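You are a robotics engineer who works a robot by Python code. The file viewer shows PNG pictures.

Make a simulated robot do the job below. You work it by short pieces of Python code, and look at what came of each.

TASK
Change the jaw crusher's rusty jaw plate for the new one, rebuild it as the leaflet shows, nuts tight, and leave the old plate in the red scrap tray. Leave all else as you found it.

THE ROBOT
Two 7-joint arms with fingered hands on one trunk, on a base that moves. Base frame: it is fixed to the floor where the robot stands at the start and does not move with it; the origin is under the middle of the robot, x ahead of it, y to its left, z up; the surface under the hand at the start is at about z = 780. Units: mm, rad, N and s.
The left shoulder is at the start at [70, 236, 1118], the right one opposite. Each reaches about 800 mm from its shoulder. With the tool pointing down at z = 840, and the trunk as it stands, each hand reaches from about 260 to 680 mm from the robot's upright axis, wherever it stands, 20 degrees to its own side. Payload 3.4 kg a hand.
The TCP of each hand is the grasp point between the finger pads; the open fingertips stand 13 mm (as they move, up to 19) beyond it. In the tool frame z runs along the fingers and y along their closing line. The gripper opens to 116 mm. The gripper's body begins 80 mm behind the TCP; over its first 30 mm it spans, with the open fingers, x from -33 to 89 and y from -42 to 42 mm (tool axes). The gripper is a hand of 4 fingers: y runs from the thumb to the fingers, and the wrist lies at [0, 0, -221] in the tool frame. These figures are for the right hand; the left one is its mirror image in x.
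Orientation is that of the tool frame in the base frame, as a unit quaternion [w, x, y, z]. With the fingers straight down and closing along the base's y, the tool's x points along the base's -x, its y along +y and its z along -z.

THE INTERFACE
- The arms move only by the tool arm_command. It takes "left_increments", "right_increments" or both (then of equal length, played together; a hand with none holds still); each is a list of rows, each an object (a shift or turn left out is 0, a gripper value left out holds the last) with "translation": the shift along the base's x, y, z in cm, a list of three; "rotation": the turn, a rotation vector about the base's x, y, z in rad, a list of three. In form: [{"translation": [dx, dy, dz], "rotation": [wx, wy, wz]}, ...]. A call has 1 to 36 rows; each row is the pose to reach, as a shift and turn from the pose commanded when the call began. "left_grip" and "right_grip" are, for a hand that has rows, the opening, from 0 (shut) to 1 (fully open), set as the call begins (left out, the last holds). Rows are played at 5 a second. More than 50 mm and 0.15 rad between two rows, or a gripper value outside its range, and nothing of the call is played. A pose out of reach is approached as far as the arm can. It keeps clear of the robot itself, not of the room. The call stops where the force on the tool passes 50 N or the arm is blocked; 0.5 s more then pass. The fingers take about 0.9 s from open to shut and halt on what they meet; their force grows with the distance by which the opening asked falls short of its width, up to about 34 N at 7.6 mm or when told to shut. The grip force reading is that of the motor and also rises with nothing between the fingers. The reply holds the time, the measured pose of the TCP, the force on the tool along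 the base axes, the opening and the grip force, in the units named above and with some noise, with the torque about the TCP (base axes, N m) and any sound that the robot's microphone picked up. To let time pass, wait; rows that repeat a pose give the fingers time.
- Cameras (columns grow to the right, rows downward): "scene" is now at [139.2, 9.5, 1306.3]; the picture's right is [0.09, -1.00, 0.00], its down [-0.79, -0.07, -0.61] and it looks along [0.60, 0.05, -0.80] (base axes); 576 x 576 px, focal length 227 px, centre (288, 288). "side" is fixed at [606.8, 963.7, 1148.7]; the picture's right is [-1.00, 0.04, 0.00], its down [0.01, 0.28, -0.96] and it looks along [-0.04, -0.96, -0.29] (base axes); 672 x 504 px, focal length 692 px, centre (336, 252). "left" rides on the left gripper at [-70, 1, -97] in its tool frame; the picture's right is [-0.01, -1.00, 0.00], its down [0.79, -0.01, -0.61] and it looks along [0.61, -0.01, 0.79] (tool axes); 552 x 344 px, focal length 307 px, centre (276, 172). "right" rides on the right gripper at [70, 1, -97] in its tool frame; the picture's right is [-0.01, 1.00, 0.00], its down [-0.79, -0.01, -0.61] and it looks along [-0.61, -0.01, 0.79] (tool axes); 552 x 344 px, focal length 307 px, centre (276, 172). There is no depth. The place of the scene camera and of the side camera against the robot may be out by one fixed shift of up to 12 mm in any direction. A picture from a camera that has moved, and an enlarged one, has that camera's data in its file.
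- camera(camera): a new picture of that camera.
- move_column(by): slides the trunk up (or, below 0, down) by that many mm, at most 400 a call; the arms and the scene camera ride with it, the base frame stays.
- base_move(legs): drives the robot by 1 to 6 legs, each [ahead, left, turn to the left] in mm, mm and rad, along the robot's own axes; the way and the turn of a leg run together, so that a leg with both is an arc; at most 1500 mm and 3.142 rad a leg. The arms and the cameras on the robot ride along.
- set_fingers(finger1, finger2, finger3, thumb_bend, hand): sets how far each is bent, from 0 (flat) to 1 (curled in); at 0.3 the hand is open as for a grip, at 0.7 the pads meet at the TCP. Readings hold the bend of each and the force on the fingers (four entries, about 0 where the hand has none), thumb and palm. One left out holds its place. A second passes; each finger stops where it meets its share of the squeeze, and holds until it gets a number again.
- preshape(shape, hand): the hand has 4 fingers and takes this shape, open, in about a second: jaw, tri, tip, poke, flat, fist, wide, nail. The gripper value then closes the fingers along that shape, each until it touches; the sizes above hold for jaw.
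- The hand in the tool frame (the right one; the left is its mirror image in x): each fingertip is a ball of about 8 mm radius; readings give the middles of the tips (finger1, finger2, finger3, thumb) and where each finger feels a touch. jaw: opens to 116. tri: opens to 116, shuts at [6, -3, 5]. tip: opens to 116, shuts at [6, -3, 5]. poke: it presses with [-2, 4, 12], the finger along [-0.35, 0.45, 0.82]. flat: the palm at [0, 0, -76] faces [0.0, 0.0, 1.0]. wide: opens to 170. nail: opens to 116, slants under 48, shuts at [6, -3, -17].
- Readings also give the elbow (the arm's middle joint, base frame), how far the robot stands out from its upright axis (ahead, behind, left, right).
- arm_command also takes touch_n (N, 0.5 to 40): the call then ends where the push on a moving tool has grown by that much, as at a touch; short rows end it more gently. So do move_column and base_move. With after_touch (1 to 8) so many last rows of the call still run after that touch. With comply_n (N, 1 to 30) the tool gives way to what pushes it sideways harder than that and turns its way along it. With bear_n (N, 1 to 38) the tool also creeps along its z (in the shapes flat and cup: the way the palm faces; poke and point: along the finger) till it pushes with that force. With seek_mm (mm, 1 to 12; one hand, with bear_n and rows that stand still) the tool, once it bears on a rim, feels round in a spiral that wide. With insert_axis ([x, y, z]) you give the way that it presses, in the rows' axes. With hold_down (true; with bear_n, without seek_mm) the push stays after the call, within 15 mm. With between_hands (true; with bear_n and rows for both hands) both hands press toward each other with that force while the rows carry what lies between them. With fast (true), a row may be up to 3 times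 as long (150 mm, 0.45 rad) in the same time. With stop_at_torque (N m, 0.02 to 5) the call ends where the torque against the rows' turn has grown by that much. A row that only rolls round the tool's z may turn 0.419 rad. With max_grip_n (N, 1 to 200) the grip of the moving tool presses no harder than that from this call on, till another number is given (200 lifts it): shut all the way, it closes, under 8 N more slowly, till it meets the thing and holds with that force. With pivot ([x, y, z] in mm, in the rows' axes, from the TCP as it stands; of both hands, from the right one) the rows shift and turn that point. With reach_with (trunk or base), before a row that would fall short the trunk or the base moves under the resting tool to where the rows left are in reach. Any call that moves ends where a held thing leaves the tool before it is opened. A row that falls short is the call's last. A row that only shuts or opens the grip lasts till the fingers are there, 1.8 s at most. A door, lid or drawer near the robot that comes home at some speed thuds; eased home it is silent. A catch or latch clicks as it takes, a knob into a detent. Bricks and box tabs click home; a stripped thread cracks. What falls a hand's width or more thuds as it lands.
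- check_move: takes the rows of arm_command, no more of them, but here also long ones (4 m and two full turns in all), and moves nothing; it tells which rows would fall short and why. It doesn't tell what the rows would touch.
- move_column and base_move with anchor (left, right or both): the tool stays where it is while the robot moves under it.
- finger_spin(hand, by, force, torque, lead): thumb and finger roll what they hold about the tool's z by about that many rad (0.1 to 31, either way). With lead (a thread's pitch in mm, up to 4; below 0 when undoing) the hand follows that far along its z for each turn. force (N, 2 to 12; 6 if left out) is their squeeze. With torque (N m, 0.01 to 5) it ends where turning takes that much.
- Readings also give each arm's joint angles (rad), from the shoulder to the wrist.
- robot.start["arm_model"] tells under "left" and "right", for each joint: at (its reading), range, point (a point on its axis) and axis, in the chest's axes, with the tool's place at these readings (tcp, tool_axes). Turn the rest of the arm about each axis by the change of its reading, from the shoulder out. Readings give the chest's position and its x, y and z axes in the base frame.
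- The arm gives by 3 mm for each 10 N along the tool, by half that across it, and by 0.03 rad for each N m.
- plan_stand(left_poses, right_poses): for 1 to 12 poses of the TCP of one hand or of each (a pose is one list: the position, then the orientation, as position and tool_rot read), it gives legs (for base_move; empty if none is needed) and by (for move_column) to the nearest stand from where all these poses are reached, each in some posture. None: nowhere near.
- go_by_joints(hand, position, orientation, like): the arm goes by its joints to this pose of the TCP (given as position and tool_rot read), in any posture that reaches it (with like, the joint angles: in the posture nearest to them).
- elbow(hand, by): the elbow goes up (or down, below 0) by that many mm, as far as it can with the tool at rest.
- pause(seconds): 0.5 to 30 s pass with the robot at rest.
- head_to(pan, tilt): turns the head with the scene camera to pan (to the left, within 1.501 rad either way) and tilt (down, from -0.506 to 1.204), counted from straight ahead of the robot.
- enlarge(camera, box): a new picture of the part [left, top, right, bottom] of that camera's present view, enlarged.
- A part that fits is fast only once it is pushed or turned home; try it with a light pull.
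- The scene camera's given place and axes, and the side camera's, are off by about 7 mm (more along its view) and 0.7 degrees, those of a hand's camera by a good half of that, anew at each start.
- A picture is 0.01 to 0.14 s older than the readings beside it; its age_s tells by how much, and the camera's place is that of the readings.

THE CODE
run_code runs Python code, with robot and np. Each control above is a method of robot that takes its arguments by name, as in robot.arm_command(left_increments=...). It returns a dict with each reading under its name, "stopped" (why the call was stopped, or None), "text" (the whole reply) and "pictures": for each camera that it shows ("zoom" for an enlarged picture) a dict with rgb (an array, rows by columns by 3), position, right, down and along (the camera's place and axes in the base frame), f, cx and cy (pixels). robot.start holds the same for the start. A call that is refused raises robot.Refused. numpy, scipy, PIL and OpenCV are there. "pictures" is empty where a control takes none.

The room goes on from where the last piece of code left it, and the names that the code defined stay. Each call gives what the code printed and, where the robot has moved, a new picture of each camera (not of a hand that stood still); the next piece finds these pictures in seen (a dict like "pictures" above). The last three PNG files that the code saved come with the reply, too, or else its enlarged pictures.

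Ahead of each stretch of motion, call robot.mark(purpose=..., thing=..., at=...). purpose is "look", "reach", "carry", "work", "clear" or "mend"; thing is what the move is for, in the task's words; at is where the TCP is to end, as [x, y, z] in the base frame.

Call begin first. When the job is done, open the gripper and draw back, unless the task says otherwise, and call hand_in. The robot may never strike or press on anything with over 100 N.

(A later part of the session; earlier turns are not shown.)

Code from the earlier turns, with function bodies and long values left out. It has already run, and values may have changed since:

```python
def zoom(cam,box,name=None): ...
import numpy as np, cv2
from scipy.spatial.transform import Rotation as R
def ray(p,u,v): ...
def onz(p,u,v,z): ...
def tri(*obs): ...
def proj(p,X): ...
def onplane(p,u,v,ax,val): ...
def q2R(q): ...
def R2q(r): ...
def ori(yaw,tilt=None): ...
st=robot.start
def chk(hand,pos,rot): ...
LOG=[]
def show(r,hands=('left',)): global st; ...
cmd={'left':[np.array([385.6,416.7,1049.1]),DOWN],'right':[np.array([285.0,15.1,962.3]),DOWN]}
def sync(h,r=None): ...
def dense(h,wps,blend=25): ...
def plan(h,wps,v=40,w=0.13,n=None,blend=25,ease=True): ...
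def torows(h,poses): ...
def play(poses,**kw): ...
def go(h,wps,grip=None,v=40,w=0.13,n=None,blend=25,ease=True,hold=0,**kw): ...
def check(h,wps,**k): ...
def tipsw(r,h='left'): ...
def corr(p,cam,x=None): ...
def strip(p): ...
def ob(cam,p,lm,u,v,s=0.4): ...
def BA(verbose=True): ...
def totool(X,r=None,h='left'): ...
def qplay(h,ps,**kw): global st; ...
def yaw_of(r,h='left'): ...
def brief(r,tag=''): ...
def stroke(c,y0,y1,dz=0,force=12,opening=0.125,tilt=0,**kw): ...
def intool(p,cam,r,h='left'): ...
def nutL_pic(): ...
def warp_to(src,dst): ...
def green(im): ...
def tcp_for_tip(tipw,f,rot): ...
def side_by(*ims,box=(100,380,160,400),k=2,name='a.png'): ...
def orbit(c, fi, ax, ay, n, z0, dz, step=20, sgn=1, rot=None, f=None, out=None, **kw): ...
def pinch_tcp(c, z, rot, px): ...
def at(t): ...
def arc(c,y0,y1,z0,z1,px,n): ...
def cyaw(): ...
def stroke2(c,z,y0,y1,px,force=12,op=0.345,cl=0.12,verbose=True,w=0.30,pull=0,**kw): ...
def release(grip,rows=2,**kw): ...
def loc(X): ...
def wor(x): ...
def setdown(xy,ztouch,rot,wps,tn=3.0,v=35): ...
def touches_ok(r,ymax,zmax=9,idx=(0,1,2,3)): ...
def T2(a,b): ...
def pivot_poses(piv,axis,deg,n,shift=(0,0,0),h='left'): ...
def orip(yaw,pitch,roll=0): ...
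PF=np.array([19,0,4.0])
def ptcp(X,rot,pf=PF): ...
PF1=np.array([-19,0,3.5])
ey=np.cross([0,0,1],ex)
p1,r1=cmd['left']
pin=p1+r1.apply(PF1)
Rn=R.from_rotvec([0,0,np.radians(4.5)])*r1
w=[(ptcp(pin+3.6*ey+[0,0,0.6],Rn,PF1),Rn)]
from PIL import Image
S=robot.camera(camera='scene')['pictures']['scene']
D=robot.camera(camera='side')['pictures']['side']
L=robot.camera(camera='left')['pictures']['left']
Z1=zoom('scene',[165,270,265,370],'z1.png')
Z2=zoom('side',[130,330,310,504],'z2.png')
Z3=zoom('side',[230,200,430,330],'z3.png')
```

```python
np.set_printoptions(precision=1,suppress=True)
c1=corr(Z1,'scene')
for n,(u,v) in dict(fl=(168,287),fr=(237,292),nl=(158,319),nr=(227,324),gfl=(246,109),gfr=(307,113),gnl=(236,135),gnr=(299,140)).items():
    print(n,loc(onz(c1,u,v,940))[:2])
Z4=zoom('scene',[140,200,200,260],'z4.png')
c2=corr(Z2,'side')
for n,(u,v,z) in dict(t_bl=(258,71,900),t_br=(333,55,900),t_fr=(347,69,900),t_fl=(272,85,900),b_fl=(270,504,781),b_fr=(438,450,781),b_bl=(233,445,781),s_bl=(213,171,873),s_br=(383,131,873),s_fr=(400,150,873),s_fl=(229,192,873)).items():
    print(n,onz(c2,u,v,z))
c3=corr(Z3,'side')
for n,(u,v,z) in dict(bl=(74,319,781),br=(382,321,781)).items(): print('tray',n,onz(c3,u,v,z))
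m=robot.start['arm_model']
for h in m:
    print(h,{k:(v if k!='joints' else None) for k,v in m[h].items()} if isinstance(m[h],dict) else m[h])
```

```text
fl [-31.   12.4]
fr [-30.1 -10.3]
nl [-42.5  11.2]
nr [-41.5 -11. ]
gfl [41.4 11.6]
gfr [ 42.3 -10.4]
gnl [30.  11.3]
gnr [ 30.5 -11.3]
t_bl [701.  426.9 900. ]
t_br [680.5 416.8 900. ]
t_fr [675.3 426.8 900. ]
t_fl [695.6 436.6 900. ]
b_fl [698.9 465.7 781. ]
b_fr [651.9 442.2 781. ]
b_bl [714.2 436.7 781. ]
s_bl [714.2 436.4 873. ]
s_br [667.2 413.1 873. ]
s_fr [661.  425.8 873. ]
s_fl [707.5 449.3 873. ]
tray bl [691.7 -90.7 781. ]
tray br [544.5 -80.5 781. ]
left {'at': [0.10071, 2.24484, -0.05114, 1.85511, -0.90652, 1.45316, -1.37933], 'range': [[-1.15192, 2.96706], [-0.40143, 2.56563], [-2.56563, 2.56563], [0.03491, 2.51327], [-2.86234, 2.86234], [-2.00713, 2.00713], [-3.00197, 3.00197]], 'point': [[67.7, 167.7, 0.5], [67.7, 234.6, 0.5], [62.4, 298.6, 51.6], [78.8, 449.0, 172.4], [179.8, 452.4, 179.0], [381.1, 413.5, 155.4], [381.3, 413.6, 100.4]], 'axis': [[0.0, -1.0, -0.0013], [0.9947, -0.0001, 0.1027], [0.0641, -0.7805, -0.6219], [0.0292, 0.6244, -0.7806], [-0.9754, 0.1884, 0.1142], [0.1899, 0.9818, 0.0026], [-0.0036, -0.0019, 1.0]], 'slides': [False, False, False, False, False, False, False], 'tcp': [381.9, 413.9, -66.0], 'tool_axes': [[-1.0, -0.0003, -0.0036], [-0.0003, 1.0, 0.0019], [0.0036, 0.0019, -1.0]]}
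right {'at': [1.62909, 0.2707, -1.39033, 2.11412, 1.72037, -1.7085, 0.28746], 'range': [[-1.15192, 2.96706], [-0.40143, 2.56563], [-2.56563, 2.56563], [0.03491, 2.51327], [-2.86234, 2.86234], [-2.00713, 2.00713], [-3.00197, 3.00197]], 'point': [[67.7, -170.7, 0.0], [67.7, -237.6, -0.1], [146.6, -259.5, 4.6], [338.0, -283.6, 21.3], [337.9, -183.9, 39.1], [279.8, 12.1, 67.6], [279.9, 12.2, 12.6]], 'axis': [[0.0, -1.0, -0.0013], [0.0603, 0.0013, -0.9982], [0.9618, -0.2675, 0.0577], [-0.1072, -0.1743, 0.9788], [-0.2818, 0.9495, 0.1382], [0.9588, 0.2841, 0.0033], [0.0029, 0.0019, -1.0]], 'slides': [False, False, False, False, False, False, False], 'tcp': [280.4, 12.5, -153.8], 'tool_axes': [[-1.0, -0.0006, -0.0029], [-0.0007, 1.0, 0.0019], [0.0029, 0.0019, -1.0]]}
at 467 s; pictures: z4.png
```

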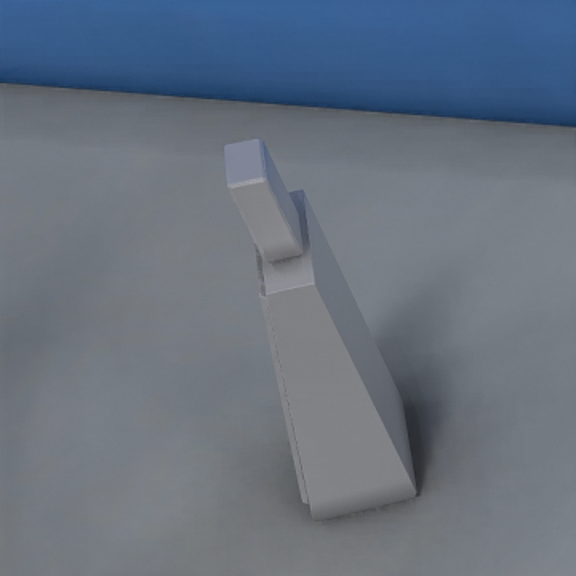

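```python
from scipy.optimize import least_squares
AM=robot.start['arm_model']
def fk(h,q,chest=None):
    m=AM[h];Rr=R.identity();t=np.zeros(3);pts=[]
    for i in range(7):
        p=np.array(m['point'][i]);a=np.array(m['axis'][i]);a=a/np.linalg.norm(a)
        pts.append(Rr.apply(p)+t)
        Ri=R.from_rotvec(a*(q[i]-m['at'][i]))
        t=Rr.apply(p-Ri.apply(p))+t;Rr=Rr*Ri
    T=np.array(m['tool_axes']).T
    c=np.array(st['chest position'] if chest is None else chest)
    return Rr.apply(m['tcp'])+t+c,Rr*R.from_matrix(T),[p+c for p in pts]
for h in('left','right'):
    p,r,pts=fk(h,st[h+'_joint angles']);print(h,p,st[h+'_position'],pts[3],st[h+'_elbow'],np.degrees((r*q2R(st[h+'_tool_rot']).inv()).magnitude()))
def ik(h,p,r,q0,wreg=1.0,chest=None):
    lo,hi=np.array(AM[h]['range']).T
    def f(q):
        P,Rr,_=fk(h,q,chest)
        return np.r_[P-p,300*(Rr*r.inv()).as_rotvec(),wreg*(q-q0)]
    s=least_squares(f,np.clip(q0,lo+.021,hi-.021),bounds=(lo+.02,hi-.02))
    P,Rr,pts=fk(h,s.x,chest)
    return s.x,np.linalg.norm(P-p),np.degrees((Rr*r.inv()).magnitude()),pts
def track(h,wps,every=3,**k):
    q=np.array(st[h+'_joint angles']);ps=plan(h,wps,**k)
    for i,(p,r) in enumerate(ps):
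        q,e,er,pts=ik(h,p,r,q)
        if i%every==0 or i==len(ps)-1 or e>2: print(i,p,np.round(q,2).tolist(),'err %.1f %.1f'%(e,er),'elbow',pts[3])
NP=np.array([688.1,426.8,888.]);NY=26.5
for yaw,pit,pf in((NY,-30,PF),):
    r0=orip(yaw,pit);print('z',r0.apply([0,0,1]),'x',r0.apply([1,0,0]))
    g=ptcp(NP,r0,pf);r1=orip(-92.4,pit);s=ptcp(wor([-36.5,0,0])*[1,1,0]+[0,0,930],r1,pf)
    print(g,s)
    w=[(cmd['left'][0]+[0,0,60],cmd['left'][1]),(np.array([560,480,985.]),orip(10,-5)),(g+[-25,-12,45],r0),(g,r0),(g+[-20,-10,120],r0),(np.array([500,300,1085.]),orip(-30,pit)),(s+[0,0,130],r1),(s,r1)]
    track('left',w)
    print(check('left',w,v=200,w=0.6))
```

```text
left [415.3 567.9 909.4] [418.1, 570.7, 906.6] [ 254.3  429.9 1179.6] [255.2, 429.4, 1179.1] 0.26106857816893814
right [ 280.9 -369.2 1050.6] [283.9, -366.8, 1049.9] [  46.4 -511.  1137.6] [45.3, -512.4, 1138.3] 0.2596034511112046
z [ 0.4  0.2 -0.9] x [-0.8 -0.4 -0.5]
[701.  433.2 901. ] [323.9 177.7 943. ]
0 [417.1 570.8 922.5] [-1.13, 2.32, 0.35, 0.74, -0.91, 1.73, -2.06] err 0.0 0.0 elbow [ 256.6  427.3 1180.8]
3 [467.6 538.8 973.4] [-0.98, 2.35, 0.4, 0.79, -0.87, 1.69, -1.89] err 0.0 0.0 elbow [ 249.9  421.6 1212. ]
6 [551.3 485.8 983.1] [-0.89, 2.36, 0.46, 0.96, -0.85, 1.37, -1.56] err 0.0 0.0 elbow [ 243.7  417.3 1230.9]
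9 [635.2 441.9 959.7] [-0.93, 2.49, 0.42, 1.08, -0.94, 0.94, -1.13] err 0.0 0.0 elbow [ 264.9  391.7 1234.7]
12 [695.8 430.6 932.3] [-1.13, 2.55, 0.58, 0.96, -1.16, 0.8, -0.88] err 7.1 0.7 elbow [ 292.2  375.3 1200.7]
15 [ 664.   411.7 1026.9] [-0.89, 2.46, 0.63, 1.12, -1.2, 0.98, -0.95] err 0.0 0.0 elbow [ 257.8  392.9 1244.7]
18 [ 594.8  364.5 1051.5] [-0.62, 2.2, 0.63, 1.56, -1.26, 1.01, -1.17] err 0.0 0.0 elbow [ 190.   445.1 1251.7]
21 [ 525.5  317.3 1076. ] [-0.45, 1.99, 0.68, 1.81, -1.21, 1.14, -1.46] err 0.0 0.0 elbow [ 144.6  476.9 1228.4]
24 [ 461.4  273.2 1082.4] [-0.37, 1.84, 0.74, 1.98, -1.1, 1.26, -1.74] err 0.0 0.0 elbow [ 122.5  492.9 1200.6]
27 [ 400.4  230.8 1078.2] [-0.36, 1.77, 0.78, 2.11, -0.96, 1.34, -2.01] err 0.0 0.0 elbow [ 114.2  498.8 1184.4]
30 [ 339.6  188.6 1073.6] [-0.38, 1.78, 0.83, 2.23, -0.8, 1.38, -2.26] err 0.0 0.0 elbow [ 115.9  497.7 1187.8]
33 [323.9 177.7 981.7] [-0.52, 1.69, 0.69, 2.38, -1.01, 1.23, -2.36] err 0.0 0.0 elbow [ 113.9  504.  1155.9]
35 [323.9 177.7 943. ] [-0.59, 1.68, 0.62, 2.4, -1.12, 1.14, -2.39] err 0.0 0.0 elbow [ 114.4  504.9 1147.5]
every row is in reach
left fingertips at the last pose, as now bent (base frame): [[341.0, 158.0, 946.0], [341.0, 191.0, 928.0], [306.0, 192.0, 928.0], [305.0, 159.0, 947.0]]
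at 467 s; pictures: scene, side
```

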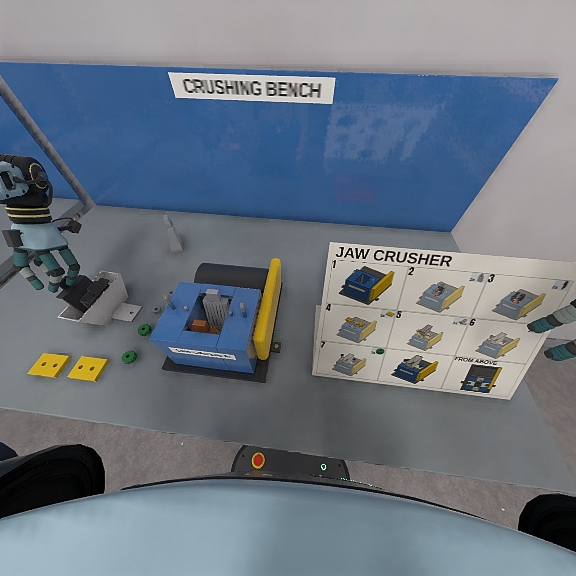

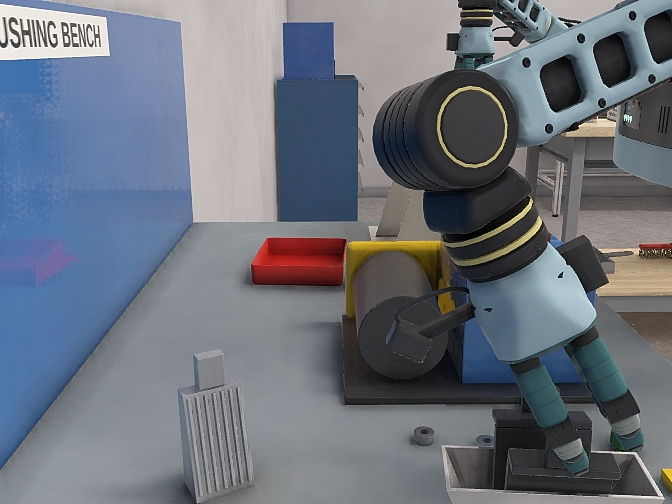

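```python
for pit in (-25,-30,-35,-40):
    r0=orip(NY,pit);g=ptcp(NP,r0,PF)
    w=[(cmd['left'][0]+[0,0,60],cmd['left'][1]),(np.array([560,480,985.]),orip(10,-5)),(g+[-25,-12,45],r0),(g,r0)]
    print(pit,g,check('left',w,v=40,w=0.15).split('\n')[:3])
print()
RT=wor([-36.2,0.5,0]);print(RT)
for yaw in (87.6,-92.4):
  for px in (19,-19):
    r0=ori(yaw);g=pinch_tcp(RT,930.5,r0,px)
    w=[(np.array([330,-100,1040.]),ori(yaw*.5)),(g+[0,-10,65],r0),(g,r0,0),(g+[0,0,150],r0),(np.array([480,60,1085.]),r0),(np.array([565,-25,1060.]),r0),(np.array([598,-160,990.]),r0),(np.array([598,-160,897.]),r0)]
    print(yaw,px,g,check('right',w,v=200,w=0.6).split('\n')[:4])
```

```text
-25 [702.  433.7 899.7] ['left hand would fall short: row 12, 13 (row 12: joint 1, 2 at its end (1 is at the shoulder); short by 28.0 mm and 0.0 rad; another posture of the arm reaches the last pose; with reach_with the robot looks for a place from which the rows are in reach)', 'left fingertips at the last pose, as now bent (base frame): [[711.0, 458.0, 902.0], [680.0, 441.0, 887.0], [696.0, 410.0, 886.0], [726.0, 426.0, 902.0]]']
-30 [701.  433.2 901. ] ['left hand would fall short: row 12, 13 (row 12: joint 1, 2 at its end (1 is at the shoulder); short by 10.0 mm and 0.0 rad; another posture of the arm reaches the last pose; with reach_with the robot looks for a place from which the rows are in reach)', 'left fingertips at the last pose, as now bent (base frame): [[709.0, 457.0, 905.0], [680.0, 441.0, 886.0], [696.0, 410.0, 886.0], [725.0, 425.0, 905.0]]']
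-35 [700.  432.7 902.2] ['left hand would fall short: row 13 (row 13: joint 1, 2 at its end (1 is at the shoulder); short by 4.0 mm and 0.0 rad; another posture of the arm reaches the last pose; with reach_with the robot looks for a place from which the rows are in reach)', 'left fingertips at the last pose, as now bent (base frame): [[708.0, 456.0, 907.0], [680.0, 441.0, 886.0], [696.0, 410.0, 886.0], [723.0, 424.0, 908.0]]']
-40 [698.8 432.1 903.3] ['every row is in reach', 'left fingertips at the last pose, as now bent (base frame): [[706.0, 456.0, 910.0], [680.0, 441.0, 886.0], [696.0, 410.0, 886.0], [722.0, 423.0, 911.0]]']

[324.9 192.6   0. ]
87.6 19 [325.6 211.6 934.8] ['right hand would fall short: row 4, 5 (row 4: joint 2 at its end (1 is at the shoulder); short by 8.0 mm and 0.017 rad; another posture of the arm reaches the last pose; with reach_with the robot looks for a place from which the rows are in reach)', 'right fingertips at the last pose, as now bent (base frame): [[530.0, -175.0, 892.0], [531.0, -137.0, 892.0], [663.0, -142.0, 892.0], [662.0, -180.0, 892.0]]']
87.6 -19 [324.1 173.6 934.8] ['every row is in reach', 'right fingertips at the last pose, as now bent (base frame): [[530.0, -175.0, 892.0], [531.0, -137.0, 892.0], [663.0, -142.0, 892.0], [662.0, -180.0, 892.0]]']
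-92.4 19 [324.1 173.6 934.8] ['every row is in reach', 'right fingertips at the last pose, as now bent (base frame): [[663.0, -142.0, 892.0], [662.0, -180.0, 892.0], [530.0, -175.0, 892.0], [531.0, -137.0, 892.0]]']
-92.4 -19 [325.6 211.6 934.8] ['right hand would fall short: row 4, 5 (row 4: joint 2 at its end (1 is at the shoulder); short by 8.0 mm and 0.017 rad; another posture of the arm reaches the last pose; with reach_with the robot looks for a place from which the rows are in reach)', 'right fingertips at the last pose, as now bent (base frame): [[663.0, -142.0, 892.0], [662.0, -180.0, 892.0], [530.0, -175.0, 892.0], [531.0, -137.0, 892.0]]']
at 467 s; pictures: scene, side
```

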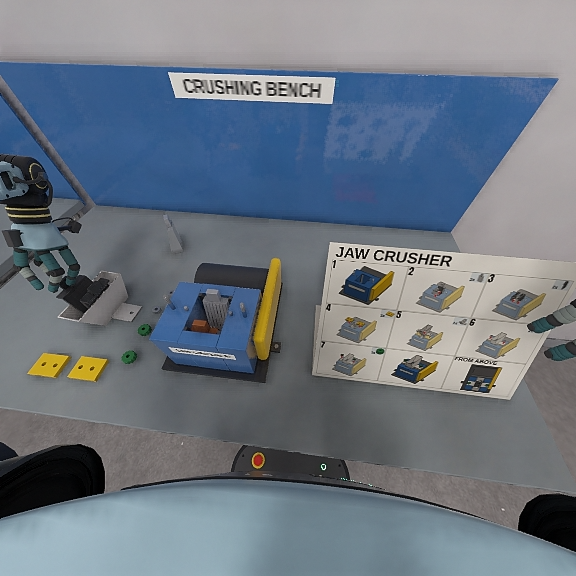

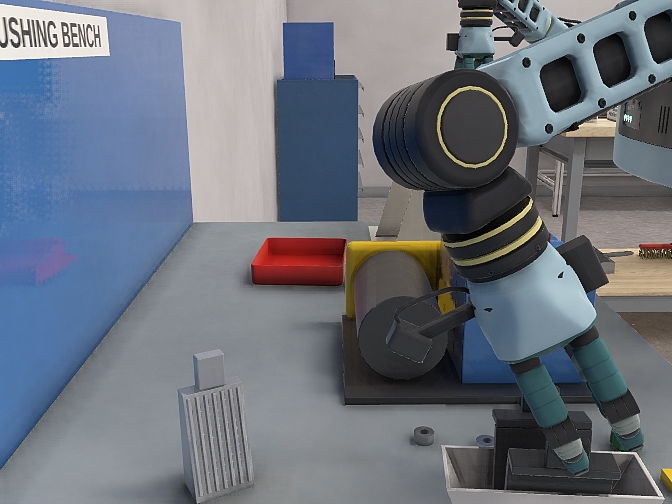

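```python
for yaw,px in ((87.6,-19),(-92.4,19)):
    r0=ori(yaw);g=pinch_tcp(RT,930.5,r0,px)
    w=[(np.array([330,-100,1040.]),ori(yaw*.5)),(g+[0,-10,65],r0),(g,r0,0),(g+[0,0,150],r0),(np.array([480,60,1085.]),r0),(np.array([565,-25,1060.]),r0),(np.array([598,-160,990.]),r0),(np.array([598,-160,897.]),r0)]
    print(yaw);track('right',w,every=3)
for dz in (0,-30,-60,-100):
  for pit in (-25,-30,-35):
    r0=orip(NY,pit);g=ptcp(NP,r0,PF)
    q,e,er,pts=ik('left',g,r0,np.array([-0.93, 2.49, 0.42, 1.08, -0.94, 0.94, -1.13]),wreg=0.3,chest=np.array(st['chest position'])+[0,0,dz])
    print(dz,pit,np.round(q,2).tolist(),round(e,1),round(er,1),pts[3])
# other posture
for pit in (-20,-25,-30):
    r0=orip(NY,pit);g=ptcp(NP,r0,PF)
    q,e,er,pts=ik('left',g,r0,np.array([1.8,0.5,-1.5,1.0,1.5,-1.2,1.0]),wreg=0.3);print(pit,np.round(q,2).tolist(),round(e,1),round(er,1),pts[3])
print([ (l['time'],l['chest position'][2]) for l in LOG[::40]])
```

```text
87.6
0 [ 287.6 -354.6 1049.4] [1.53, 1.68, -0.96, 2.3, 1.98, -1.99, -0.91] err 0.0 0.0 elbow [  62.8 -511.9 1137.6]
3 [ 305.9 -244.8 1045.4] [1.56, 1.25, -0.99, 2.35, 2.0, -1.98, -0.74] err 0.0 0.0 elbow [ 178.6 -489.3 1136.3]
6 [ 325.1 -129.3 1041.1] [1.61, 0.76, -1.11, 2.21, 1.91, -1.94, -0.73] err 0.0 0.0 elbow [ 284.7 -407.  1143.2]
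9 [ 328.   -13.3 1026.8] [1.64, 0.33, -1.22, 1.98, 1.79, -1.88, -0.89] err 0.0 0.0 elbow [ 335.3 -301.5 1148.8]
12 [ 325.4  102.5 1009.1] [1.66, -0.06, -1.31, 1.62, 1.68, -1.82, -1.21] err 0.0 0.0 elbow [ 338.7 -192.2 1153.4]
15 [324.1 172.9 939.6] [1.58, -0.3, -1.46, 1.36, 1.56, -1.68, -1.44] err 0.0 0.0 elbow [ 322.5 -130.3 1128.5]
18 [ 324.1  173.6 1047.2] [1.78, -0.35, -1.27, 1.22, 1.68, -1.85, -1.48] err 0.0 0.0 elbow [ 309.8 -118.  1180.6]
21 [ 396.   121.2 1084.9] [1.82, -0.22, -1.23, 1.12, 1.68, -1.93, -1.7] err 0.0 0.0 elbow [ 320.1 -152.6 1195.7]
24 [ 489.2   50.5 1082. ] [1.81, -0.09, -1.27, 0.94, 1.61, -1.93, -2.02] err 0.0 0.0 elbow [ 329.3 -185.1 1194.2]
27 [ 565.7  -33.2 1055.3] [1.78, 0.0, -1.33, 0.74, 1.54, -1.88, -2.34] err 0.0 0.0 elbow [ 335.8 -210.8 1184. ]
30 [ 591.8 -134.8 1003.1] [1.66, 0.29, -1.36, 0.92, 1.5, -1.82, -2.46] err 0.0 0.0 elbow [ 337.8 -287.6 1153. ]
33 [ 598.  -160.   908.7] [1.5, 0.37, -1.41, 1.0, 1.45, -1.65, -2.49] err 0.0 0.0 elbow [ 334.  -311.1 1108.8]
34 [ 598. -160.  897.] [1.49, 0.38, -1.42, 1.0, 1.44, -1.63, -2.49] err 0.0 0.0 elbow [ 333.6 -311.2 1103.6]
-92.4
0 [ 287.6 -354.6 1049.4] [1.53, 1.68, -0.96, 2.3, 1.98, -1.99, -0.82] err 0.0 0.0 elbow [  62.9 -511.9 1137.6]
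3 [ 305.9 -244.8 1045.4] [1.59, 1.25, -1.01, 2.35, 2.0, -1.97, -0.01] err 0.0 0.0 elbow [ 177.6 -489.6 1138.1]
6 [ 325.1 -129.1 1041.1] [1.68, 0.78, -1.18, 2.21, 1.93, -1.9, 0.65] err 0.0 0.0 elbow [ 279.5 -411.2 1156.2]
9 [ 328.   -13.1 1026.7] [1.75, 0.36, -1.32, 1.98, 1.85, -1.79, 1.17] err 0.0 0.0 elbow [ 329.3 -309.1 1175.2]
12 [ 325.4  102.8 1009.1] [1.79, -0.04, -1.42, 1.62, 1.8, -1.7, 1.55] err 0.0 0.0 elbow [ 334.  -198.5 1184.9]
15 [324.1 172.8 940. ] [1.71, -0.29, -1.56, 1.36, 1.71, -1.57, 1.69] err 0.0 0.0 elbow [ 320.7 -132.  1157.9]
18 [ 324.1  173.6 1046.8] [1.89, -0.32, -1.38, 1.22, 1.83, -1.76, 1.64] err 0.0 0.0 elbow [ 305.4 -124.1 1205.2]
21 [ 395.7  121.4 1084.9] [1.91, -0.19, -1.35, 1.12, 1.82, -1.85, 1.43] err 0.0 0.0 elbow [ 315.  -158.6 1216.6]
24 [ 489.    50.7 1082. ] [1.89, -0.08, -1.41, 0.94, 1.75, -1.87, 1.11] err 0.0 0.0 elbow [ 325.1 -188.8 1210. ]
27 [ 565.6  -33.1 1055.4] [1.83, 0.01, -1.47, 0.74, 1.67, -1.83, 0.8] err 0.0 0.0 elbow [ 333.1 -212.6 1195.1]
30 [ 591.8 -134.7 1003.1] [1.73, 0.29, -1.51, 0.92, 1.63, -1.75, 0.68] err 0.0 0.0 elbow [ 335.4 -289.4 1167.5]
33 [ 598.  -160.   908.7] [1.58, 0.38, -1.56, 1.0, 1.57, -1.59, 0.66] err 0.0 0.0 elbow [ 333.9 -312.3 1124.8]
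34 [ 598. -160.  897.] [1.56, 0.38, -1.57, 1.0, 1.57, -1.57, 0.66] err 0.0 0.0 elbow [ 333.9 -312.4 1119.6]
0 -25 [-1.13, 2.55, 0.49, 0.99, -1.04, 0.76, -0.94] 28.3 2.9 [ 291.6  377.  1199.1]
0 -30 [-1.13, 2.55, 0.49, 1.02, -1.15, 0.69, -0.83] 18.6 1.8 [ 291.6  377.1 1199.1]
0 -35 [-1.13, 2.55, 0.48, 1.07, -1.29, 0.63, -0.7] 9.7 0.8 [ 291.6  377.2 1198.9]
-30 -25 [-1.13, 2.55, 0.57, 0.92, -1.06, 0.86, -0.97] 21.7 2.4 [ 292.1  375.4 1170.6]
-30 -30 [-1.13, 2.55, 0.57, 0.96, -1.15, 0.79, -0.89] 11.3 1.2 [ 292.1  375.5 1170.5]
-30 -35 [-1.13, 2.55, 0.56, 1.0, -1.27, 0.72, -0.77] 1.5 0.1 [ 292.1  375.6 1170.4]
-60 -25 [-1.13, 2.55, 0.65, 0.86, -1.09, 0.95, -1.0] 17.3 2.0 [ 292.6  373.7 1142.3]
-60 -30 [-1.13, 2.55, 0.65, 0.89, -1.17, 0.89, -0.93] 6.4 0.7 [ 292.6  373.8 1142.3]
-60 -35 [-1.09, 2.55, 0.58, 0.98, -1.24, 0.79, -0.82] 0.0 0.0 [ 288.8  375.1 1150. ]
-100 -25 [-1.13, 2.55, 0.78, 0.78, -1.17, 1.08, -1.04] 14.6 1.9 [ 292.9  371.4 1105.2]
-100 -30 [-1.13, 2.55, 0.78, 0.81, -1.23, 1.01, -0.98] 3.3 0.4 [ 292.9  371.4 1105.2]
-100 -35 [-1.04, 2.55, 0.62, 0.95, -1.23, 0.87, -0.87] 0.0 0.0 [ 283.9  374.4 1122.2]
-20 [1.54, 0.39, -1.55, 0.2, 1.46, -1.19, 1.86] 6.6 0.9 [ 333.2  312.1 1114. ]
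-25 [1.54, 0.56, -1.6, 0.54, 1.4, -1.13, 2.06] 0.0 0.0 [ 315.7  356.8 1113.5]
-30 [1.53, 0.69, -1.61, 0.8, 1.29, -1.07, 2.23] 0.0 0.0 [ 297.8  387.7 1112.3]
[(0.9, 1119.0), (104.3, 1116.8), (219.1, 1118.7), (303.0, 1121.0), (382.2, 1122.9), (447.4, 1122.9)]
at 467 s; pictures: none, as the robot has not moved
```

```python
p0,r0=cmd['left']
robot.mark(purpose='clear',thing='right cheek plate',at=[420,568,985])
r=go('left',[(p0+[0,0,42],r0,15),(np.array([420,568,985.]),orip(-3,10))],v=30,w=0.12)
RR=ori(-92.4);gR=pinch_tcp(RT,930.5,RR,19)
robot.mark(purpose='reach',thing='rusty jaw plate',at=[float(x) for x in gR])
w=[(np.array([325,-120,1045.]),ori(-42),60),(gR+[0,-25,70],ori(-88),40),(gR+[0,0,32],RR)]
c=check('right',w);print(c)
if 'every row' in c: r=go('right',w,grip=0.28,v=42)
print(r['right_joint angles'],r['right_elbow'])
```

```text
t 468.9 stopped: None
left pos [418.8, 567.0, 982.7] rot(deg) [ 0.3 10.3 -2.8] F [-0.1, -0.2, 0.0] T [0.0, 0.0, 0.02] gap 20.5 ff 0.0 [0.1, 0.0, 0.0, 0.0, 0.1, 0.1]
   tips [[-18.9, 18.3, 5.3], [19.3, 17.1, 4.3], [19.0, -17.2, 3.9], [-19.4, -17.7, 3.6]]
   > left joints allow a turn about the tool's z of: [1.222, -5.061]
every row is in reach
right fingertips at the last pose, as now bent (base frame): [[389.0, 191.0, 962.0], [388.0, 153.0, 962.0], [256.0, 159.0, 962.0], [257.0, 197.0, 962.0]]
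t 473.3 stopped: None
right pos [321.6, 174.8, 968.7] rot(deg) [  0.    0.1 -92.3] F [-0.5, -0.2, 0.1] T [0.0, -0.02, -0.02] gap 31.6 ff 0.0 [0.0, 0.0, 0.1, 0.1, 0.1, 0.0]
   tips [[19.3, 24.0, 5.0], [-19.1, 24.1, 4.1], [-19.0, -24.2, 5.4], [18.6, -23.7, 5.7]]
   > right joints allow a turn about the tool's z of: [1.396, -4.712]
[1.862, -0.279, -1.592, 1.375, 1.866, -1.525, 1.684] [311.6, -133.3, 1197.1]
at 473 s; pictures: scene, right, left, side
```

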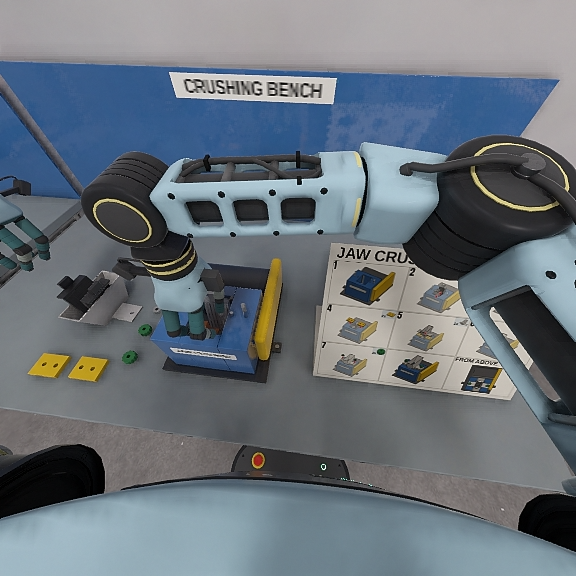

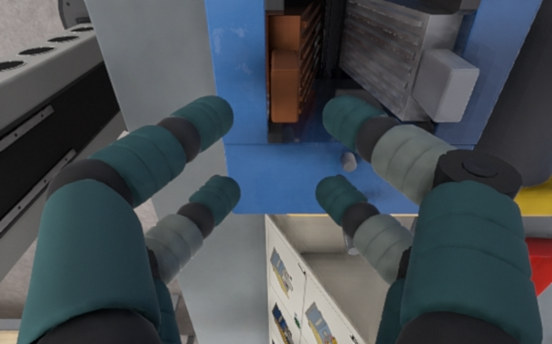

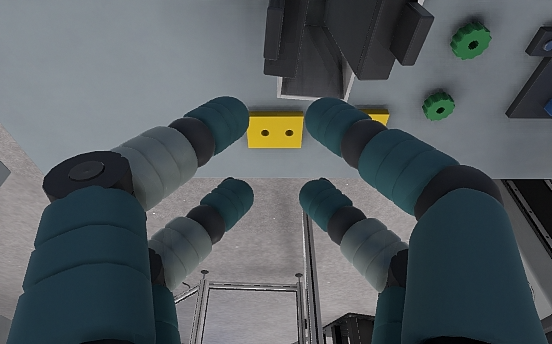

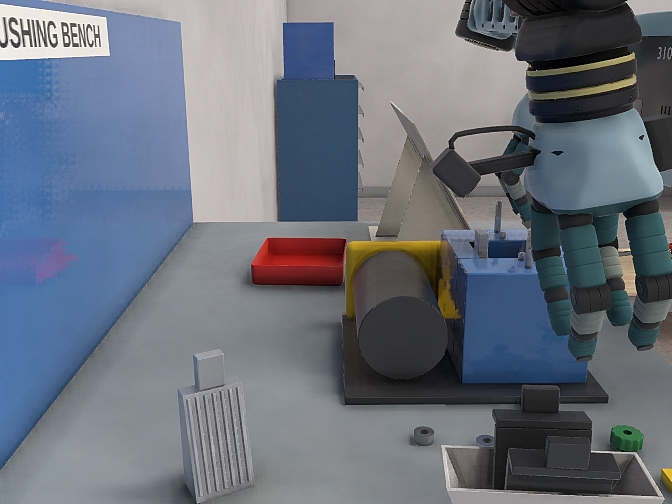

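```python
Rr1=seen['right'];RUST0=Rr1
Zr=zoom('right',[170,0,430,230],'a.png')
from PIL import ImageDraw
im=Image.fromarray(Zr['rgb']);d=ImageDraw.Draw(im)
for t in tipsw(st,'right'):
    u,v=proj(Zr,t);rad=8*Zr['f']/((t-Zr['position'])@Zr['along']);d.ellipse([u-rad,v-rad,u+rad,v+rad],outline='yellow')
for x0 in(-42,30):
    q=[tuple(proj(Zr,wor([x,y,0])*[1,1,0]+[0,0,940])) for x,y in((x0,-11.5),(x0+11.5,-11.5),(x0+11.5,11.5),(x0,11.5),(x0,-11.5))];d.line(q,fill='red')
im.resize((im.width*2,im.height*2),Image.LANCZOS).save('a.png');print(im.size)
```

```text
(552, 344)
at 473 s; pictures: a.png
```

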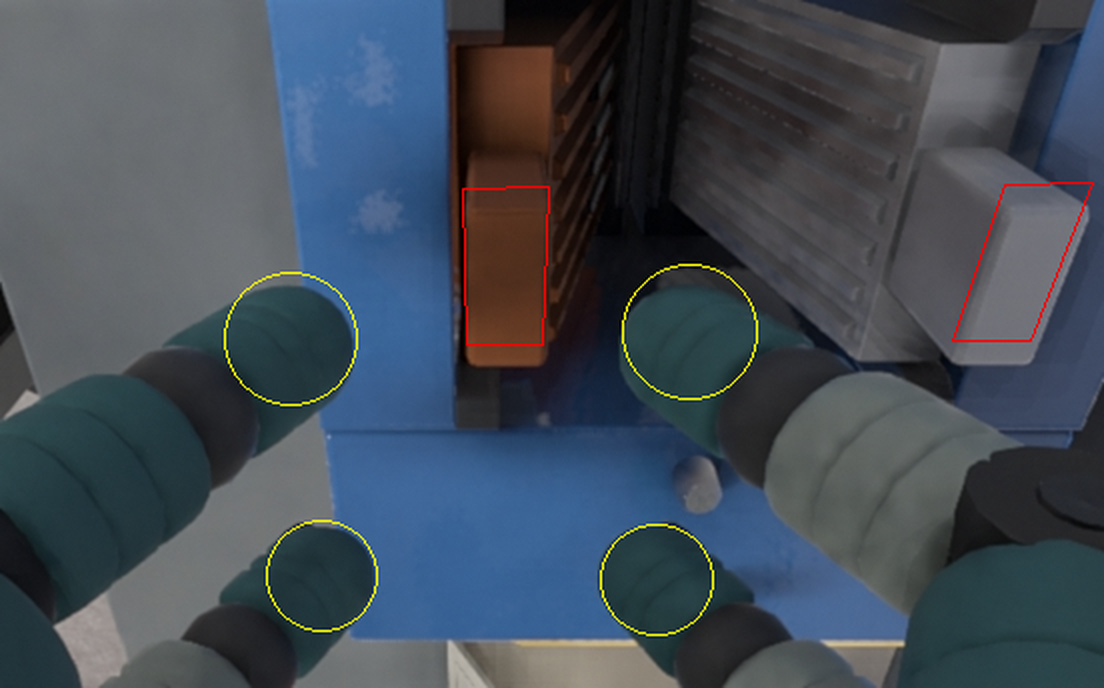

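```python
t=gR+[1.8,-1.8,-1.0]
r=go('right',[(t+[0,0,14],RR,6),(t,RR)],v=7,touch_n=6)
print(loc(tipsw(r,'right')))
if not r['stopped']:
    p0,r0=cmd['right']
    r=play({'right':[(p0.copy(),r0)]*3},right_grip=0.0,max_grip_n=200)
    print(r.get('right_touch'))
RUST1=r['pictures'].get('right')
```

```text
t 475.2 stopped: None
right pos [326.2, 172.8, 934.0] rot(deg) [  0.    0.1 -92.3] F [0.9, -0.2, 0.7] T [0.02, -0.02, 0.0] gap 31.7 ff 0.0 [0.0, 0.9, 0.0, 0.0, 1.0, 0.0]
   tips [[19.3, 24.0, 5.0], [-18.7, 25.1, 4.8], [-19.0, -24.2, 5.4], [18.6, -23.7, 5.7]]
   > right_touch: [-, [-19.3, 27.1, 13.7], -, [18.6, -25.9, 13.7]]
   > right joints allow a turn about the tool's z of: [1.396, -4.712]
[[-10.1   0.1 929. ]
 [ -8.9 -37.9 929.1]
 [-58.2 -38.3 928.6]
 [-57.8  -0.7 928.4]]
t 476.4 stopped: None
right pos [323.9, 172.6, 934.9] rot(deg) [  0.    0.3 -92.3] F [-1.0, 0.7, 4.6] T [0.04, 0.04, 0.02] gap 5.7 ff 0.1 [0.8, 1.5, 0.9, 0.1, 3.0, 0.1]
   tips [[18.8, 14.3, 4.7], [-20.1, 10.3, 4.5], [-19.2, -8.6, 5.0], [19.1, -11.9, 4.6]]
   > left_mean force: [0.16, 0.11, 0.06]
   > right_mean force: [-0.4, 0.01, 3.86]
   > right_touch: [[19.0, 7.1, 4.9], [-20.7, 11.2, 13.5], [-21.2, -9.9, 13.5], [17.7, -9.3, 10.4]]
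   > right joints allow a turn about the tool's z of: [1.396, -4.712]
[[19.0, 7.1, 4.9], [-20.7, 11.2, 13.5], [-21.2, -9.9, 13.5], [17.7, -9.3, 10.4]]
at 476 s; pictures: scene, right, side
```

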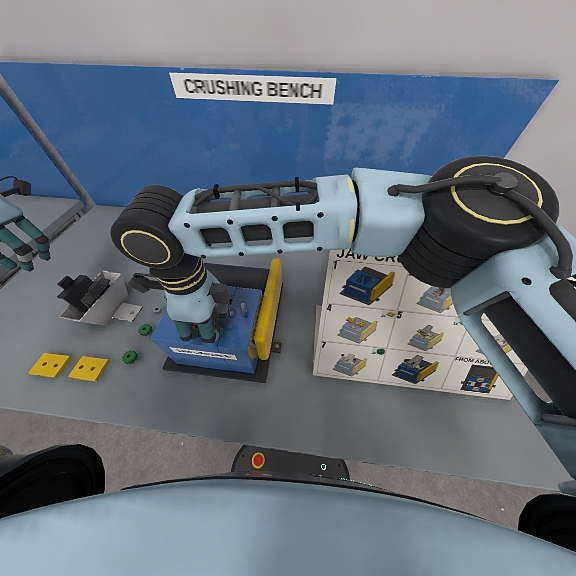

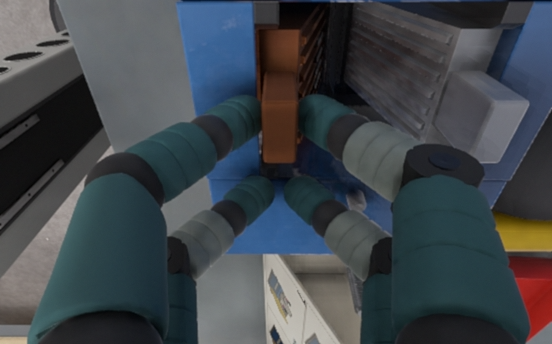

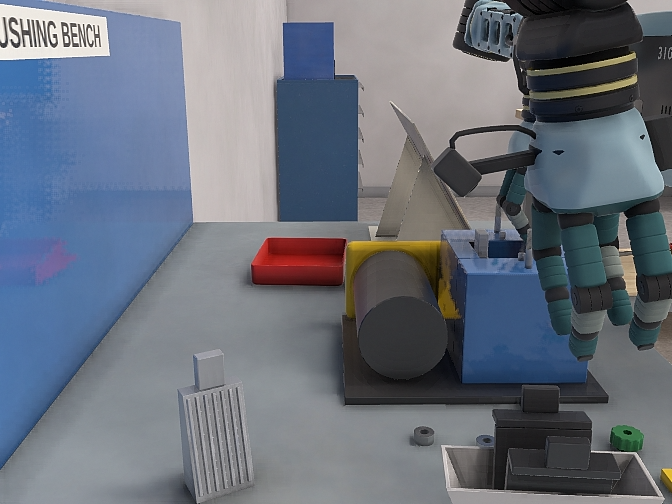

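```python
p0,r0=cmd['right']
r=play({'right':[(p0+[0,0,2.0],r0)]*3},right_grip=0.0)
print(r.get('right_touch'))
RUST1=r['pictures'].get('right')
```

```text
t 477.7 stopped: None
right pos [324.4, 172.6, 934.8] rot(deg) [ -0.1   0.1 -92.3] F [-0.6, -0.4, -1.9] T [-0.06, -0.02, 0.0] gap 5.8 ff 12.8 [8.7, 0.0, 0.1, 0.0, 9.0, 0.0]
   tips [[19.2, 12.4, 5.6], [-19.4, 5.2, 4.2], [-19.4, -4.5, 4.6], [18.5, -10.5, 3.7]]
   > left_mean force: [0.05, 0.24, -0.28]
   > right_mean force: [-0.36, -0.34, -1.37]
   > right_touch: [[19.3, 6.0, 4.7], -, -, [19.0, -5.7, 4.1]]
   > right joints allow a turn about the tool's z of: [1.396, -4.712]
[[19.3, 6.0, 4.7], None, None, [19.0, -5.7, 4.1]]
at 478 s; pictures: scene, side
```

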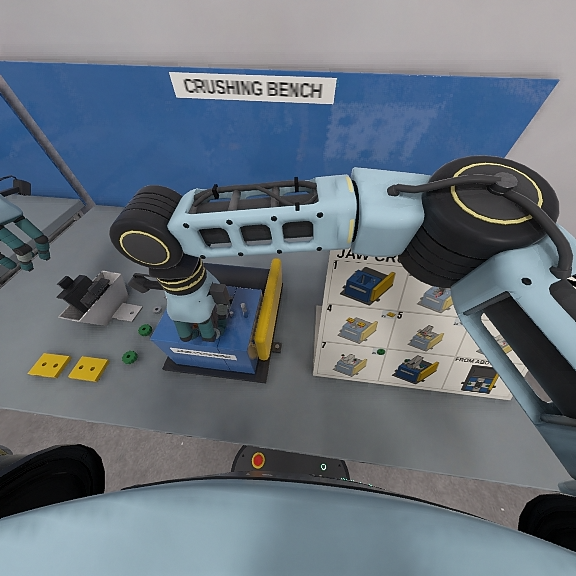

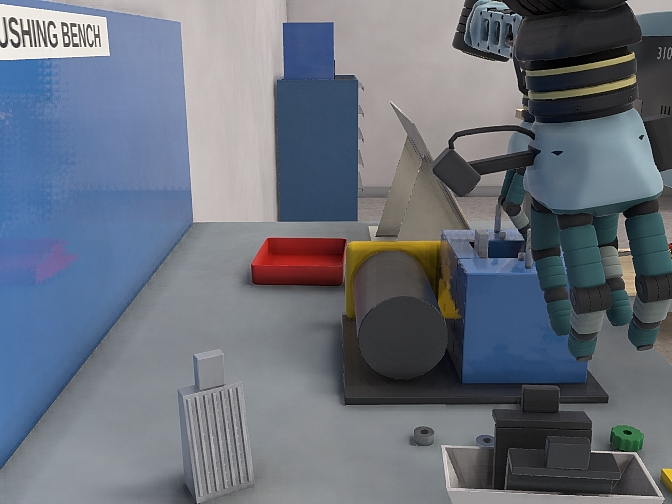

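```python
for l in LOG[-60:]:
    if l['left_finger_force']>3: print(l['time'],l['left_shape'],l['left_finger_gap'],l['left_finger_force'],l['left_finger forces'],l['left_fingertips'],l['left_contact_force'])
print()
for l in LOG[10:140:7]:
    if l['left_finger_force']>3: print(l['time'],l['left_shape'],l['left_finger_gap'],l['left_finger_force'],l['left_finger forces'],l['left_fingertips'])
print(st['text'])
```

```text
374.8 tip 43.0 13.9 [14.6, 13.2, 12.5, 0.0, 12.1, 0.0] [[-19.5, 30.4, 4.7], [18.9, 29.9, 4.8], [18.8, -28.9, 3.2], [-18.3, -28.2, 4.0]] [-0.7, 0.3, 2.3]
374.8 tip 43.0 13.9 [14.6, 13.2, 12.5, 0.0, 12.1, 0.0] [[-19.5, 30.4, 4.7], [18.9, 29.9, 4.8], [18.8, -28.9, 3.2], [-18.3, -28.2, 4.0]] [-0.7, 0.3, 2.3]
377.4 tip 43.0 14.5 [12.0, 12.2, 11.7, 0.0, 12.4, 0.0] [[-19.5, 30.4, 4.7], [18.9, 29.9, 4.8], [18.8, -28.9, 3.2], [-18.3, -28.2, 4.0]] [-0.4, -0.3, -2.1]
382.2 tip 42.9 13.8 [11.7, 11.8, 11.4, 0.0, 12.2, 0.0] [[-19.2, 29.7, 3.7], [18.9, 29.9, 4.8], [18.8, -28.9, 3.2], [-18.3, -28.2, 4.0]] [-0.9, 0.2, -2.1]
384.0 tip 42.9 14.1 [14.0, 12.4, 12.0, 0.1, 12.8, 0.0] [[-19.2, 29.7, 3.7], [18.9, 29.9, 4.8], [18.8, -28.9, 3.2], [-18.3, -28.2, 4.0]] [0.8, -0.2, 0.1]
393.8 tip 2.1 12.4 [11.6, 0.0, 0.1, 0.0, 10.8, 0.0] [[-19.6, 9.0, 4.2], [19.1, 5.1, 3.9], [18.0, -5.2, 4.1], [-18.6, -8.0, 4.2]] [-0.1, 0.8, 0.9]
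393.8 tip 2.1 12.4 [11.6, 0.0, 0.1, 0.0, 10.8, 0.0] [[-19.6, 9.0, 4.2], [19.1, 5.1, 3.9], [18.0, -5.2, 4.1], [-18.6, -8.0, 4.2]] [-0.1, 0.8, 0.9]
397.4 tip 1.7 22.2 [0.1, 18.1, 18.0, 0.1, 0.0, 0.0] [[-17.8, 5.6, 3.6], [18.5, 7.9, 3.1], [18.7, -4.0, 2.6], [-19.2, -3.9, 3.4]] [-1.0, 1.2, 0.0]
397.4 tip 1.7 22.2 [0.1, 18.1, 18.0, 0.1, 0.0, 0.0] [[-17.8, 5.6, 3.6], [18.5, 7.9, 3.1], [18.7, -4.0, 2.6], [-19.2, -3.9, 3.4]] [-1.0, 1.2, 0.0]
400.3 tip 1.5 22.2 [0.1, 0.1, 0.0, 0.0, 0.1, 0.0] [[-19.5, 6.0, 3.0], [18.7, 4.8, 3.1], [18.5, -4.8, 2.5], [-19.5, -2.3, 1.1]] [0.7, 4.1, 0.7]
400.3 tip 1.5 22.2 [0.1, 0.1, 0.0, 0.0, 0.1, 0.0] [[-19.5, 6.0, 3.0], [18.7, 4.8, 3.1], [18.5, -4.8, 2.5], [-19.5, -2.3, 1.1]] [0.7, 4.1, 0.7]
401.5 tip 1.5 22.5 [0.1, 0.0, 0.0, 0.1, 0.0, 0.0] [[-19.5, 6.0, 3.0], [18.7, 4.8, 3.1], [18.5, -4.8, 2.5], [-19.5, -2.3, 1.1]] [-1.9, 3.9, -7.5]
403.8 tip 1.5 22.3 [0.0, 0.1, 0.0, 0.0, 0.0, 0.1] [[-19.5, 6.0, 3.0], [18.7, 4.8, 3.1], [18.5, -4.8, 2.5], [-19.5, -2.3, 1.1]] [0.7, 1.2, -5.6]
405.1 tip 1.5 22.2 [0.0, 0.1, 0.0, 0.0, 0.0, 0.0] [[-18.7, 4.7, 2.6], [18.7, 4.8, 3.1], [18.5, -4.8, 2.5], [-19.5, -2.3, 1.1]] [-0.6, 0.4, -5.2]
406.7 tip 1.5 22.3 [0.1, 0.0, 0.0, 0.1, 0.0, 0.0] [[-18.7, 4.7, 2.6], [18.7, 4.8, 3.1], [18.5, -4.8, 2.5], [-19.5, -2.3, 1.1]] [0.2, 0.1, -5.6]
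411.5 tip 1.5 22.3 [0.1, 0.1, 0.0, 0.0, 0.0, 0.0] [[-18.7, 4.7, 2.6], [18.7, 4.8, 3.1], [18.5, -4.8, 2.5], [-19.5, -2.3, 1.1]] [-0.5, -0.2, -4.6]
413.6 tip 1.5 21.7 [0.0, 0.1, 0.0, 0.1, 0.0, 0.0] [[-18.7, 4.7, 2.6], [18.7, 4.8, 3.1], [18.5, -4.8, 2.5], [-19.5, -2.3, 1.1]] [0.4, 0.0, -4.7]
415.4 tip 1.2 21.4 [0.0, 0.0, 0.0, 0.0, 0.0, 0.0] [[-18.7, 4.7, 2.6], [18.7, 4.8, 3.1], [18.5, -4.8, 2.5], [-20.3, -1.2, 1.0]] [-0.1, 0.0, -4.4]
417.1 tip 1.7 22.0 [0.0, 0.1, 0.0, 0.0, 0.0, 0.0] [[-18.7, 4.7, 2.6], [18.7, 4.8, 3.1], [18.5, -4.8, 2.5], [-20.6, -1.4, 1.0]] [2.7, 0.5, 1.1]
418.4 tip 19.1 12.1 [0.0, 0.0, 5.8, 0.1, 3.9, 0.0] [[-18.9, 9.6, 2.0], [19.0, 9.4, 2.3], [19.4, -13.9, 3.3], [-18.7, -14.3, 3.3]] [1.0, -0.2, 0.0]
418.4 tip 19.1 12.1 [0.0, 0.0, 5.8, 0.1, 3.9, 0.0] [[-18.9, 9.6, 2.0], [19.0, 9.4, 2.3], [19.4, -13.9, 3.3], [-18.7, -14.3, 3.3]] [1.0, -0.2, 0.0]
431.3 fingers 73.2 10.2 [0.1, 9.7, 10.1, 0.0, 0.1, 0.1] [[-18.6, 43.5, 5.1], [18.0, 9.7, 1.7], [19.2, -9.9, 2.8], [-19.1, -43.6, 5.3]] [-0.3, -0.5, -1.1]
433.2 fingers 73.2 9.4 [0.0, 9.0, 9.7, 0.0, 0.0, 0.0] [[-18.6, 43.5, 5.1], [18.0, 9.7, 1.7], [19.2, -9.9, 2.8], [-19.1, -43.6, 5.3]] [-0.6, 0.1, -4.9]
435.0 fingers 73.2 10.0 [0.0, 9.3, 9.9, 0.0, 0.1, 0.0] [[-18.6, 43.5, 5.1], [18.0, 9.7, 1.7], [19.2, -9.9, 2.8], [-19.1, -43.6, 5.3]] [-0.8, -0.3, -4.6]
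438.4 fingers 73.9 12.0 [0.0, 11.5, 12.2, 0.1, 0.0, 0.1] [[-18.6, 43.5, 5.1], [19.0, 5.7, 1.9], [19.4, -13.9, 3.8], [-19.0, -45.1, 4.7]] [0.5, 1.4, 2.4]
439.6 fingers 73.9 8.9 [0.0, 9.3, 8.8, 0.1, 0.1, 0.1] [[-18.6, 43.5, 5.1], [19.0, 5.7, 1.9], [19.2, -13.2, 4.7], [-19.0, -45.1, 4.7]] [0.1, 0.4, -7.0]
447.4 tip 0.0 34.1 [32.6, 0.0, 0.0, 0.0, 34.7, 0.0] [[-18.5, 10.3, 5.0], [18.8, 4.4, 3.8], [19.6, -3.6, 3.3], [-18.8, -7.1, 4.0]] [-0.6, -2.1, -1.1]
447.4 tip 0.0 34.1 [32.6, 0.0, 0.0, 0.0, 34.7, 0.0] [[-18.5, 10.3, 5.0], [18.8, 4.4, 3.8], [19.6, -3.6, 3.3], [-18.8, -7.1, 4.0]] [-0.6, -2.1, -1.1]
450.0 tip 0.0 34.0 [32.5, 0.1, 0.0, 0.0, 33.5, 0.0] [[-18.5, 10.3, 5.0], [18.8, 4.4, 3.8], [19.6, -3.6, 3.3], [-18.8, -7.1, 4.0]] [-0.2, -1.2, -4.7]
451.9 tip 0.0 33.7 [33.0, 0.0, 0.1, 0.0, 33.3, 0.1] [[-18.5, 10.3, 5.0], [18.8, 4.4, 3.8], [19.6, -3.6, 3.3], [-18.8, -7.1, 4.0]] [-1.3, -0.2, -5.2]
457.4 tip 0.0 34.3 [33.8, 0.0, 0.0, 0.0, 33.9, 0.0] [[-18.5, 10.3, 5.0], [18.8, 4.4, 3.8], [19.6, -3.6, 3.3], [-19.2, -7.3, 5.0]] [-1.1, 0.1, -5.7]
459.8 tip 0.0 34.3 [34.6, 0.1, 0.1, 0.0, 34.7, 0.1] [[-18.5, 10.3, 5.0], [18.8, 4.4, 3.8], [19.6, -3.6, 3.3], [-19.2, -7.3, 5.0]] [0.1, 0.5, -4.0]
461.6 tip 0.0 34.4 [33.8, 0.1, 0.1, 0.0, 33.8, 0.1] [[-18.5, 10.3, 5.0], [18.8, 4.4, 3.8], [19.6, -3.6, 3.3], [-17.7, -8.3, 4.4]] [-0.7, 0.4, -3.7]
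463.1 tip 0.0 33.9 [33.9, 0.1, 0.0, 0.0, 35.3, 0.0] [[-18.5, 10.3, 5.0], [18.8, 4.4, 3.8], [19.6, -3.6, 3.3], [-17.7, -6.9, 5.6]] [1.6, -1.2, 1.8]
464.1 tip 0.0 33.9 [33.9, 0.1, 0.1, 0.0, 35.0, 0.0] [[-18.5, 10.3, 5.0], [18.8, 4.4, 3.8], [19.6, -3.6, 3.3], [-17.7, -6.9, 5.6]] [-1.3, -1.5, 2.3]

27.5 tip 0.0 8.3 [11.8, 8.9, 12.8, 0.0, 7.6, 0.1] [[-18.5, 3.8, 4.0], [18.5, 6.7, 2.9], [19.1, -5.1, 4.0], [-20.6, -1.1, 2.4]]
127.7 tip 21.7 11.9 [0.0, 8.7, 9.5, 0.0, 0.0, 0.0] [[-19.2, 3.9, -0.4], [18.6, 19.7, 4.5], [19.1, -19.4, 4.3], [-19.2, -9.6, 0.6]]
219.1 tip 21.2 14.8 [16.2, 0.1, 0.0, 0.0, 12.9, 0.0] [[-19.8, 20.3, 4.7], [19.6, 4.7, 0.3], [18.9, -6.9, -1.6], [-17.9, -18.0, 3.6]]
247.8 tip 20.8 7.5 [5.8, 0.0, 0.1, 0.0, 5.9, 0.0] [[-18.9, 20.5, 4.8], [19.1, 11.6, 2.8], [19.3, -11.6, 1.4], [-17.9, -21.1, 5.1]]
276.7 tip 23.0 19.2 [19.2, 0.1, 0.0, 0.1, 17.7, 0.0] [[-18.9, 18.7, 4.2], [19.1, 5.3, -1.4], [19.4, -4.8, -0.2], [-18.8, -18.7, 3.3]]
290.1 tip 21.5 12.7 [13.9, 0.1, 0.1, 0.0, 13.6, 0.0] [[-19.6, 20.5, 4.7], [19.2, 5.6, -0.1], [18.8, -4.8, 0.9], [-18.2, -17.6, 3.7]]
306.0 tip 14.6 8.1 [0.1, 0.7, 0.8, 0.0, 0.0, 0.0] [[-18.9, 13.4, 3.7], [19.0, 15.9, 3.6], [19.0, -17.2, 5.1], [-18.8, -13.1, 4.1]]
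329.3 tip 14.3 3.4 [3.8, 0.0, 0.0, 0.1, 3.5, 0.0] [[-19.1, 15.6, 4.9], [18.9, 9.3, 2.7], [19.2, -9.2, 2.6], [-17.7, -16.4, 4.3]]
time: 477.7
left_position: [418.3, 567.3, 981.8]
left_tool_rot: [-0.09, 0.025, 0.996, 0.002]
left_contact_force: [-0.5, -0.7, 0.0]
left_mean force: [0.05, 0.24, -0.28]
left_ft_torque: [0.0, 0.03, 0.01]
left_finger_gap: 20.5
left_finger_force: 0.0
left_shape: tip
left_bend: [0.63, 0.64, 0.63, 0.63]
left_finger forces: [0.1, 0.0, 0.0, 0.1, 0.0, 0.0]
left_fingertips: [[-18.9, 18.3, 5.3], [19.3, 17.1, 4.3], [19.0, -17.2, 3.9], [-19.4, -17.7, 3.6]]
left_joint angles: [-0.538, 2.087, 0.237, 1.18, -1.075, 1.606, -1.845]
left_elbow: [166.2, 471.9, 1229.3]
right_position: [324.4, 172.6, 934.8]
right_tool_rot: [-0.001, 0.721, 0.693, -0.001]
right_contact_force: [-0.6, -0.4, -1.9]
right_mean force: [-0.36, -0.34, -1.37]
right_ft_torque: [-0.06, -0.02, 0.0]
right_finger_gap: 5.8
right_finger_force: 12.8
right_shape: jaw
right_bend: [0.68, 0.71, 0.71, 0.67]
right_finger forces: [8.7, 0.0, 0.1, 0.0, 9.0, 0.0]
right_fingertips: [[19.2, 12.4, 5.6], [-19.4, 5.2, 4.2], [-19.4, -4.5, 4.6], [18.5, -10.5, 3.7]]
right_touch: [[19.3, 6.0, 4.7], -, -, [19.0, -5.7, 4.1]]
right_joint angles: [1.803, -0.279, -1.648, 1.393, 1.817, -1.473, 1.689]
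right_elbow: [316.6, -131.2, 1181.2]
right joints allow a turn about the tool's z of: [1.396, -4.712]
trunk travel left (down, up): [-628.0, 312.0]
robot x, y, heading: [-1.5, 0.0, 0.003]
stands out: [534.0, 263.0, 625.0, 298.0]
chest position: [1.8, 3.4, 1123.0]
chest axes: [[1.0, 0.0, -0.0026], [0.0, 1.0, -0.0025], [0.0026, 0.0025, 1.0]]
head pan, tilt: [0.089, 0.918]
at 478 s; pictures: none, as the robot has not moved
```

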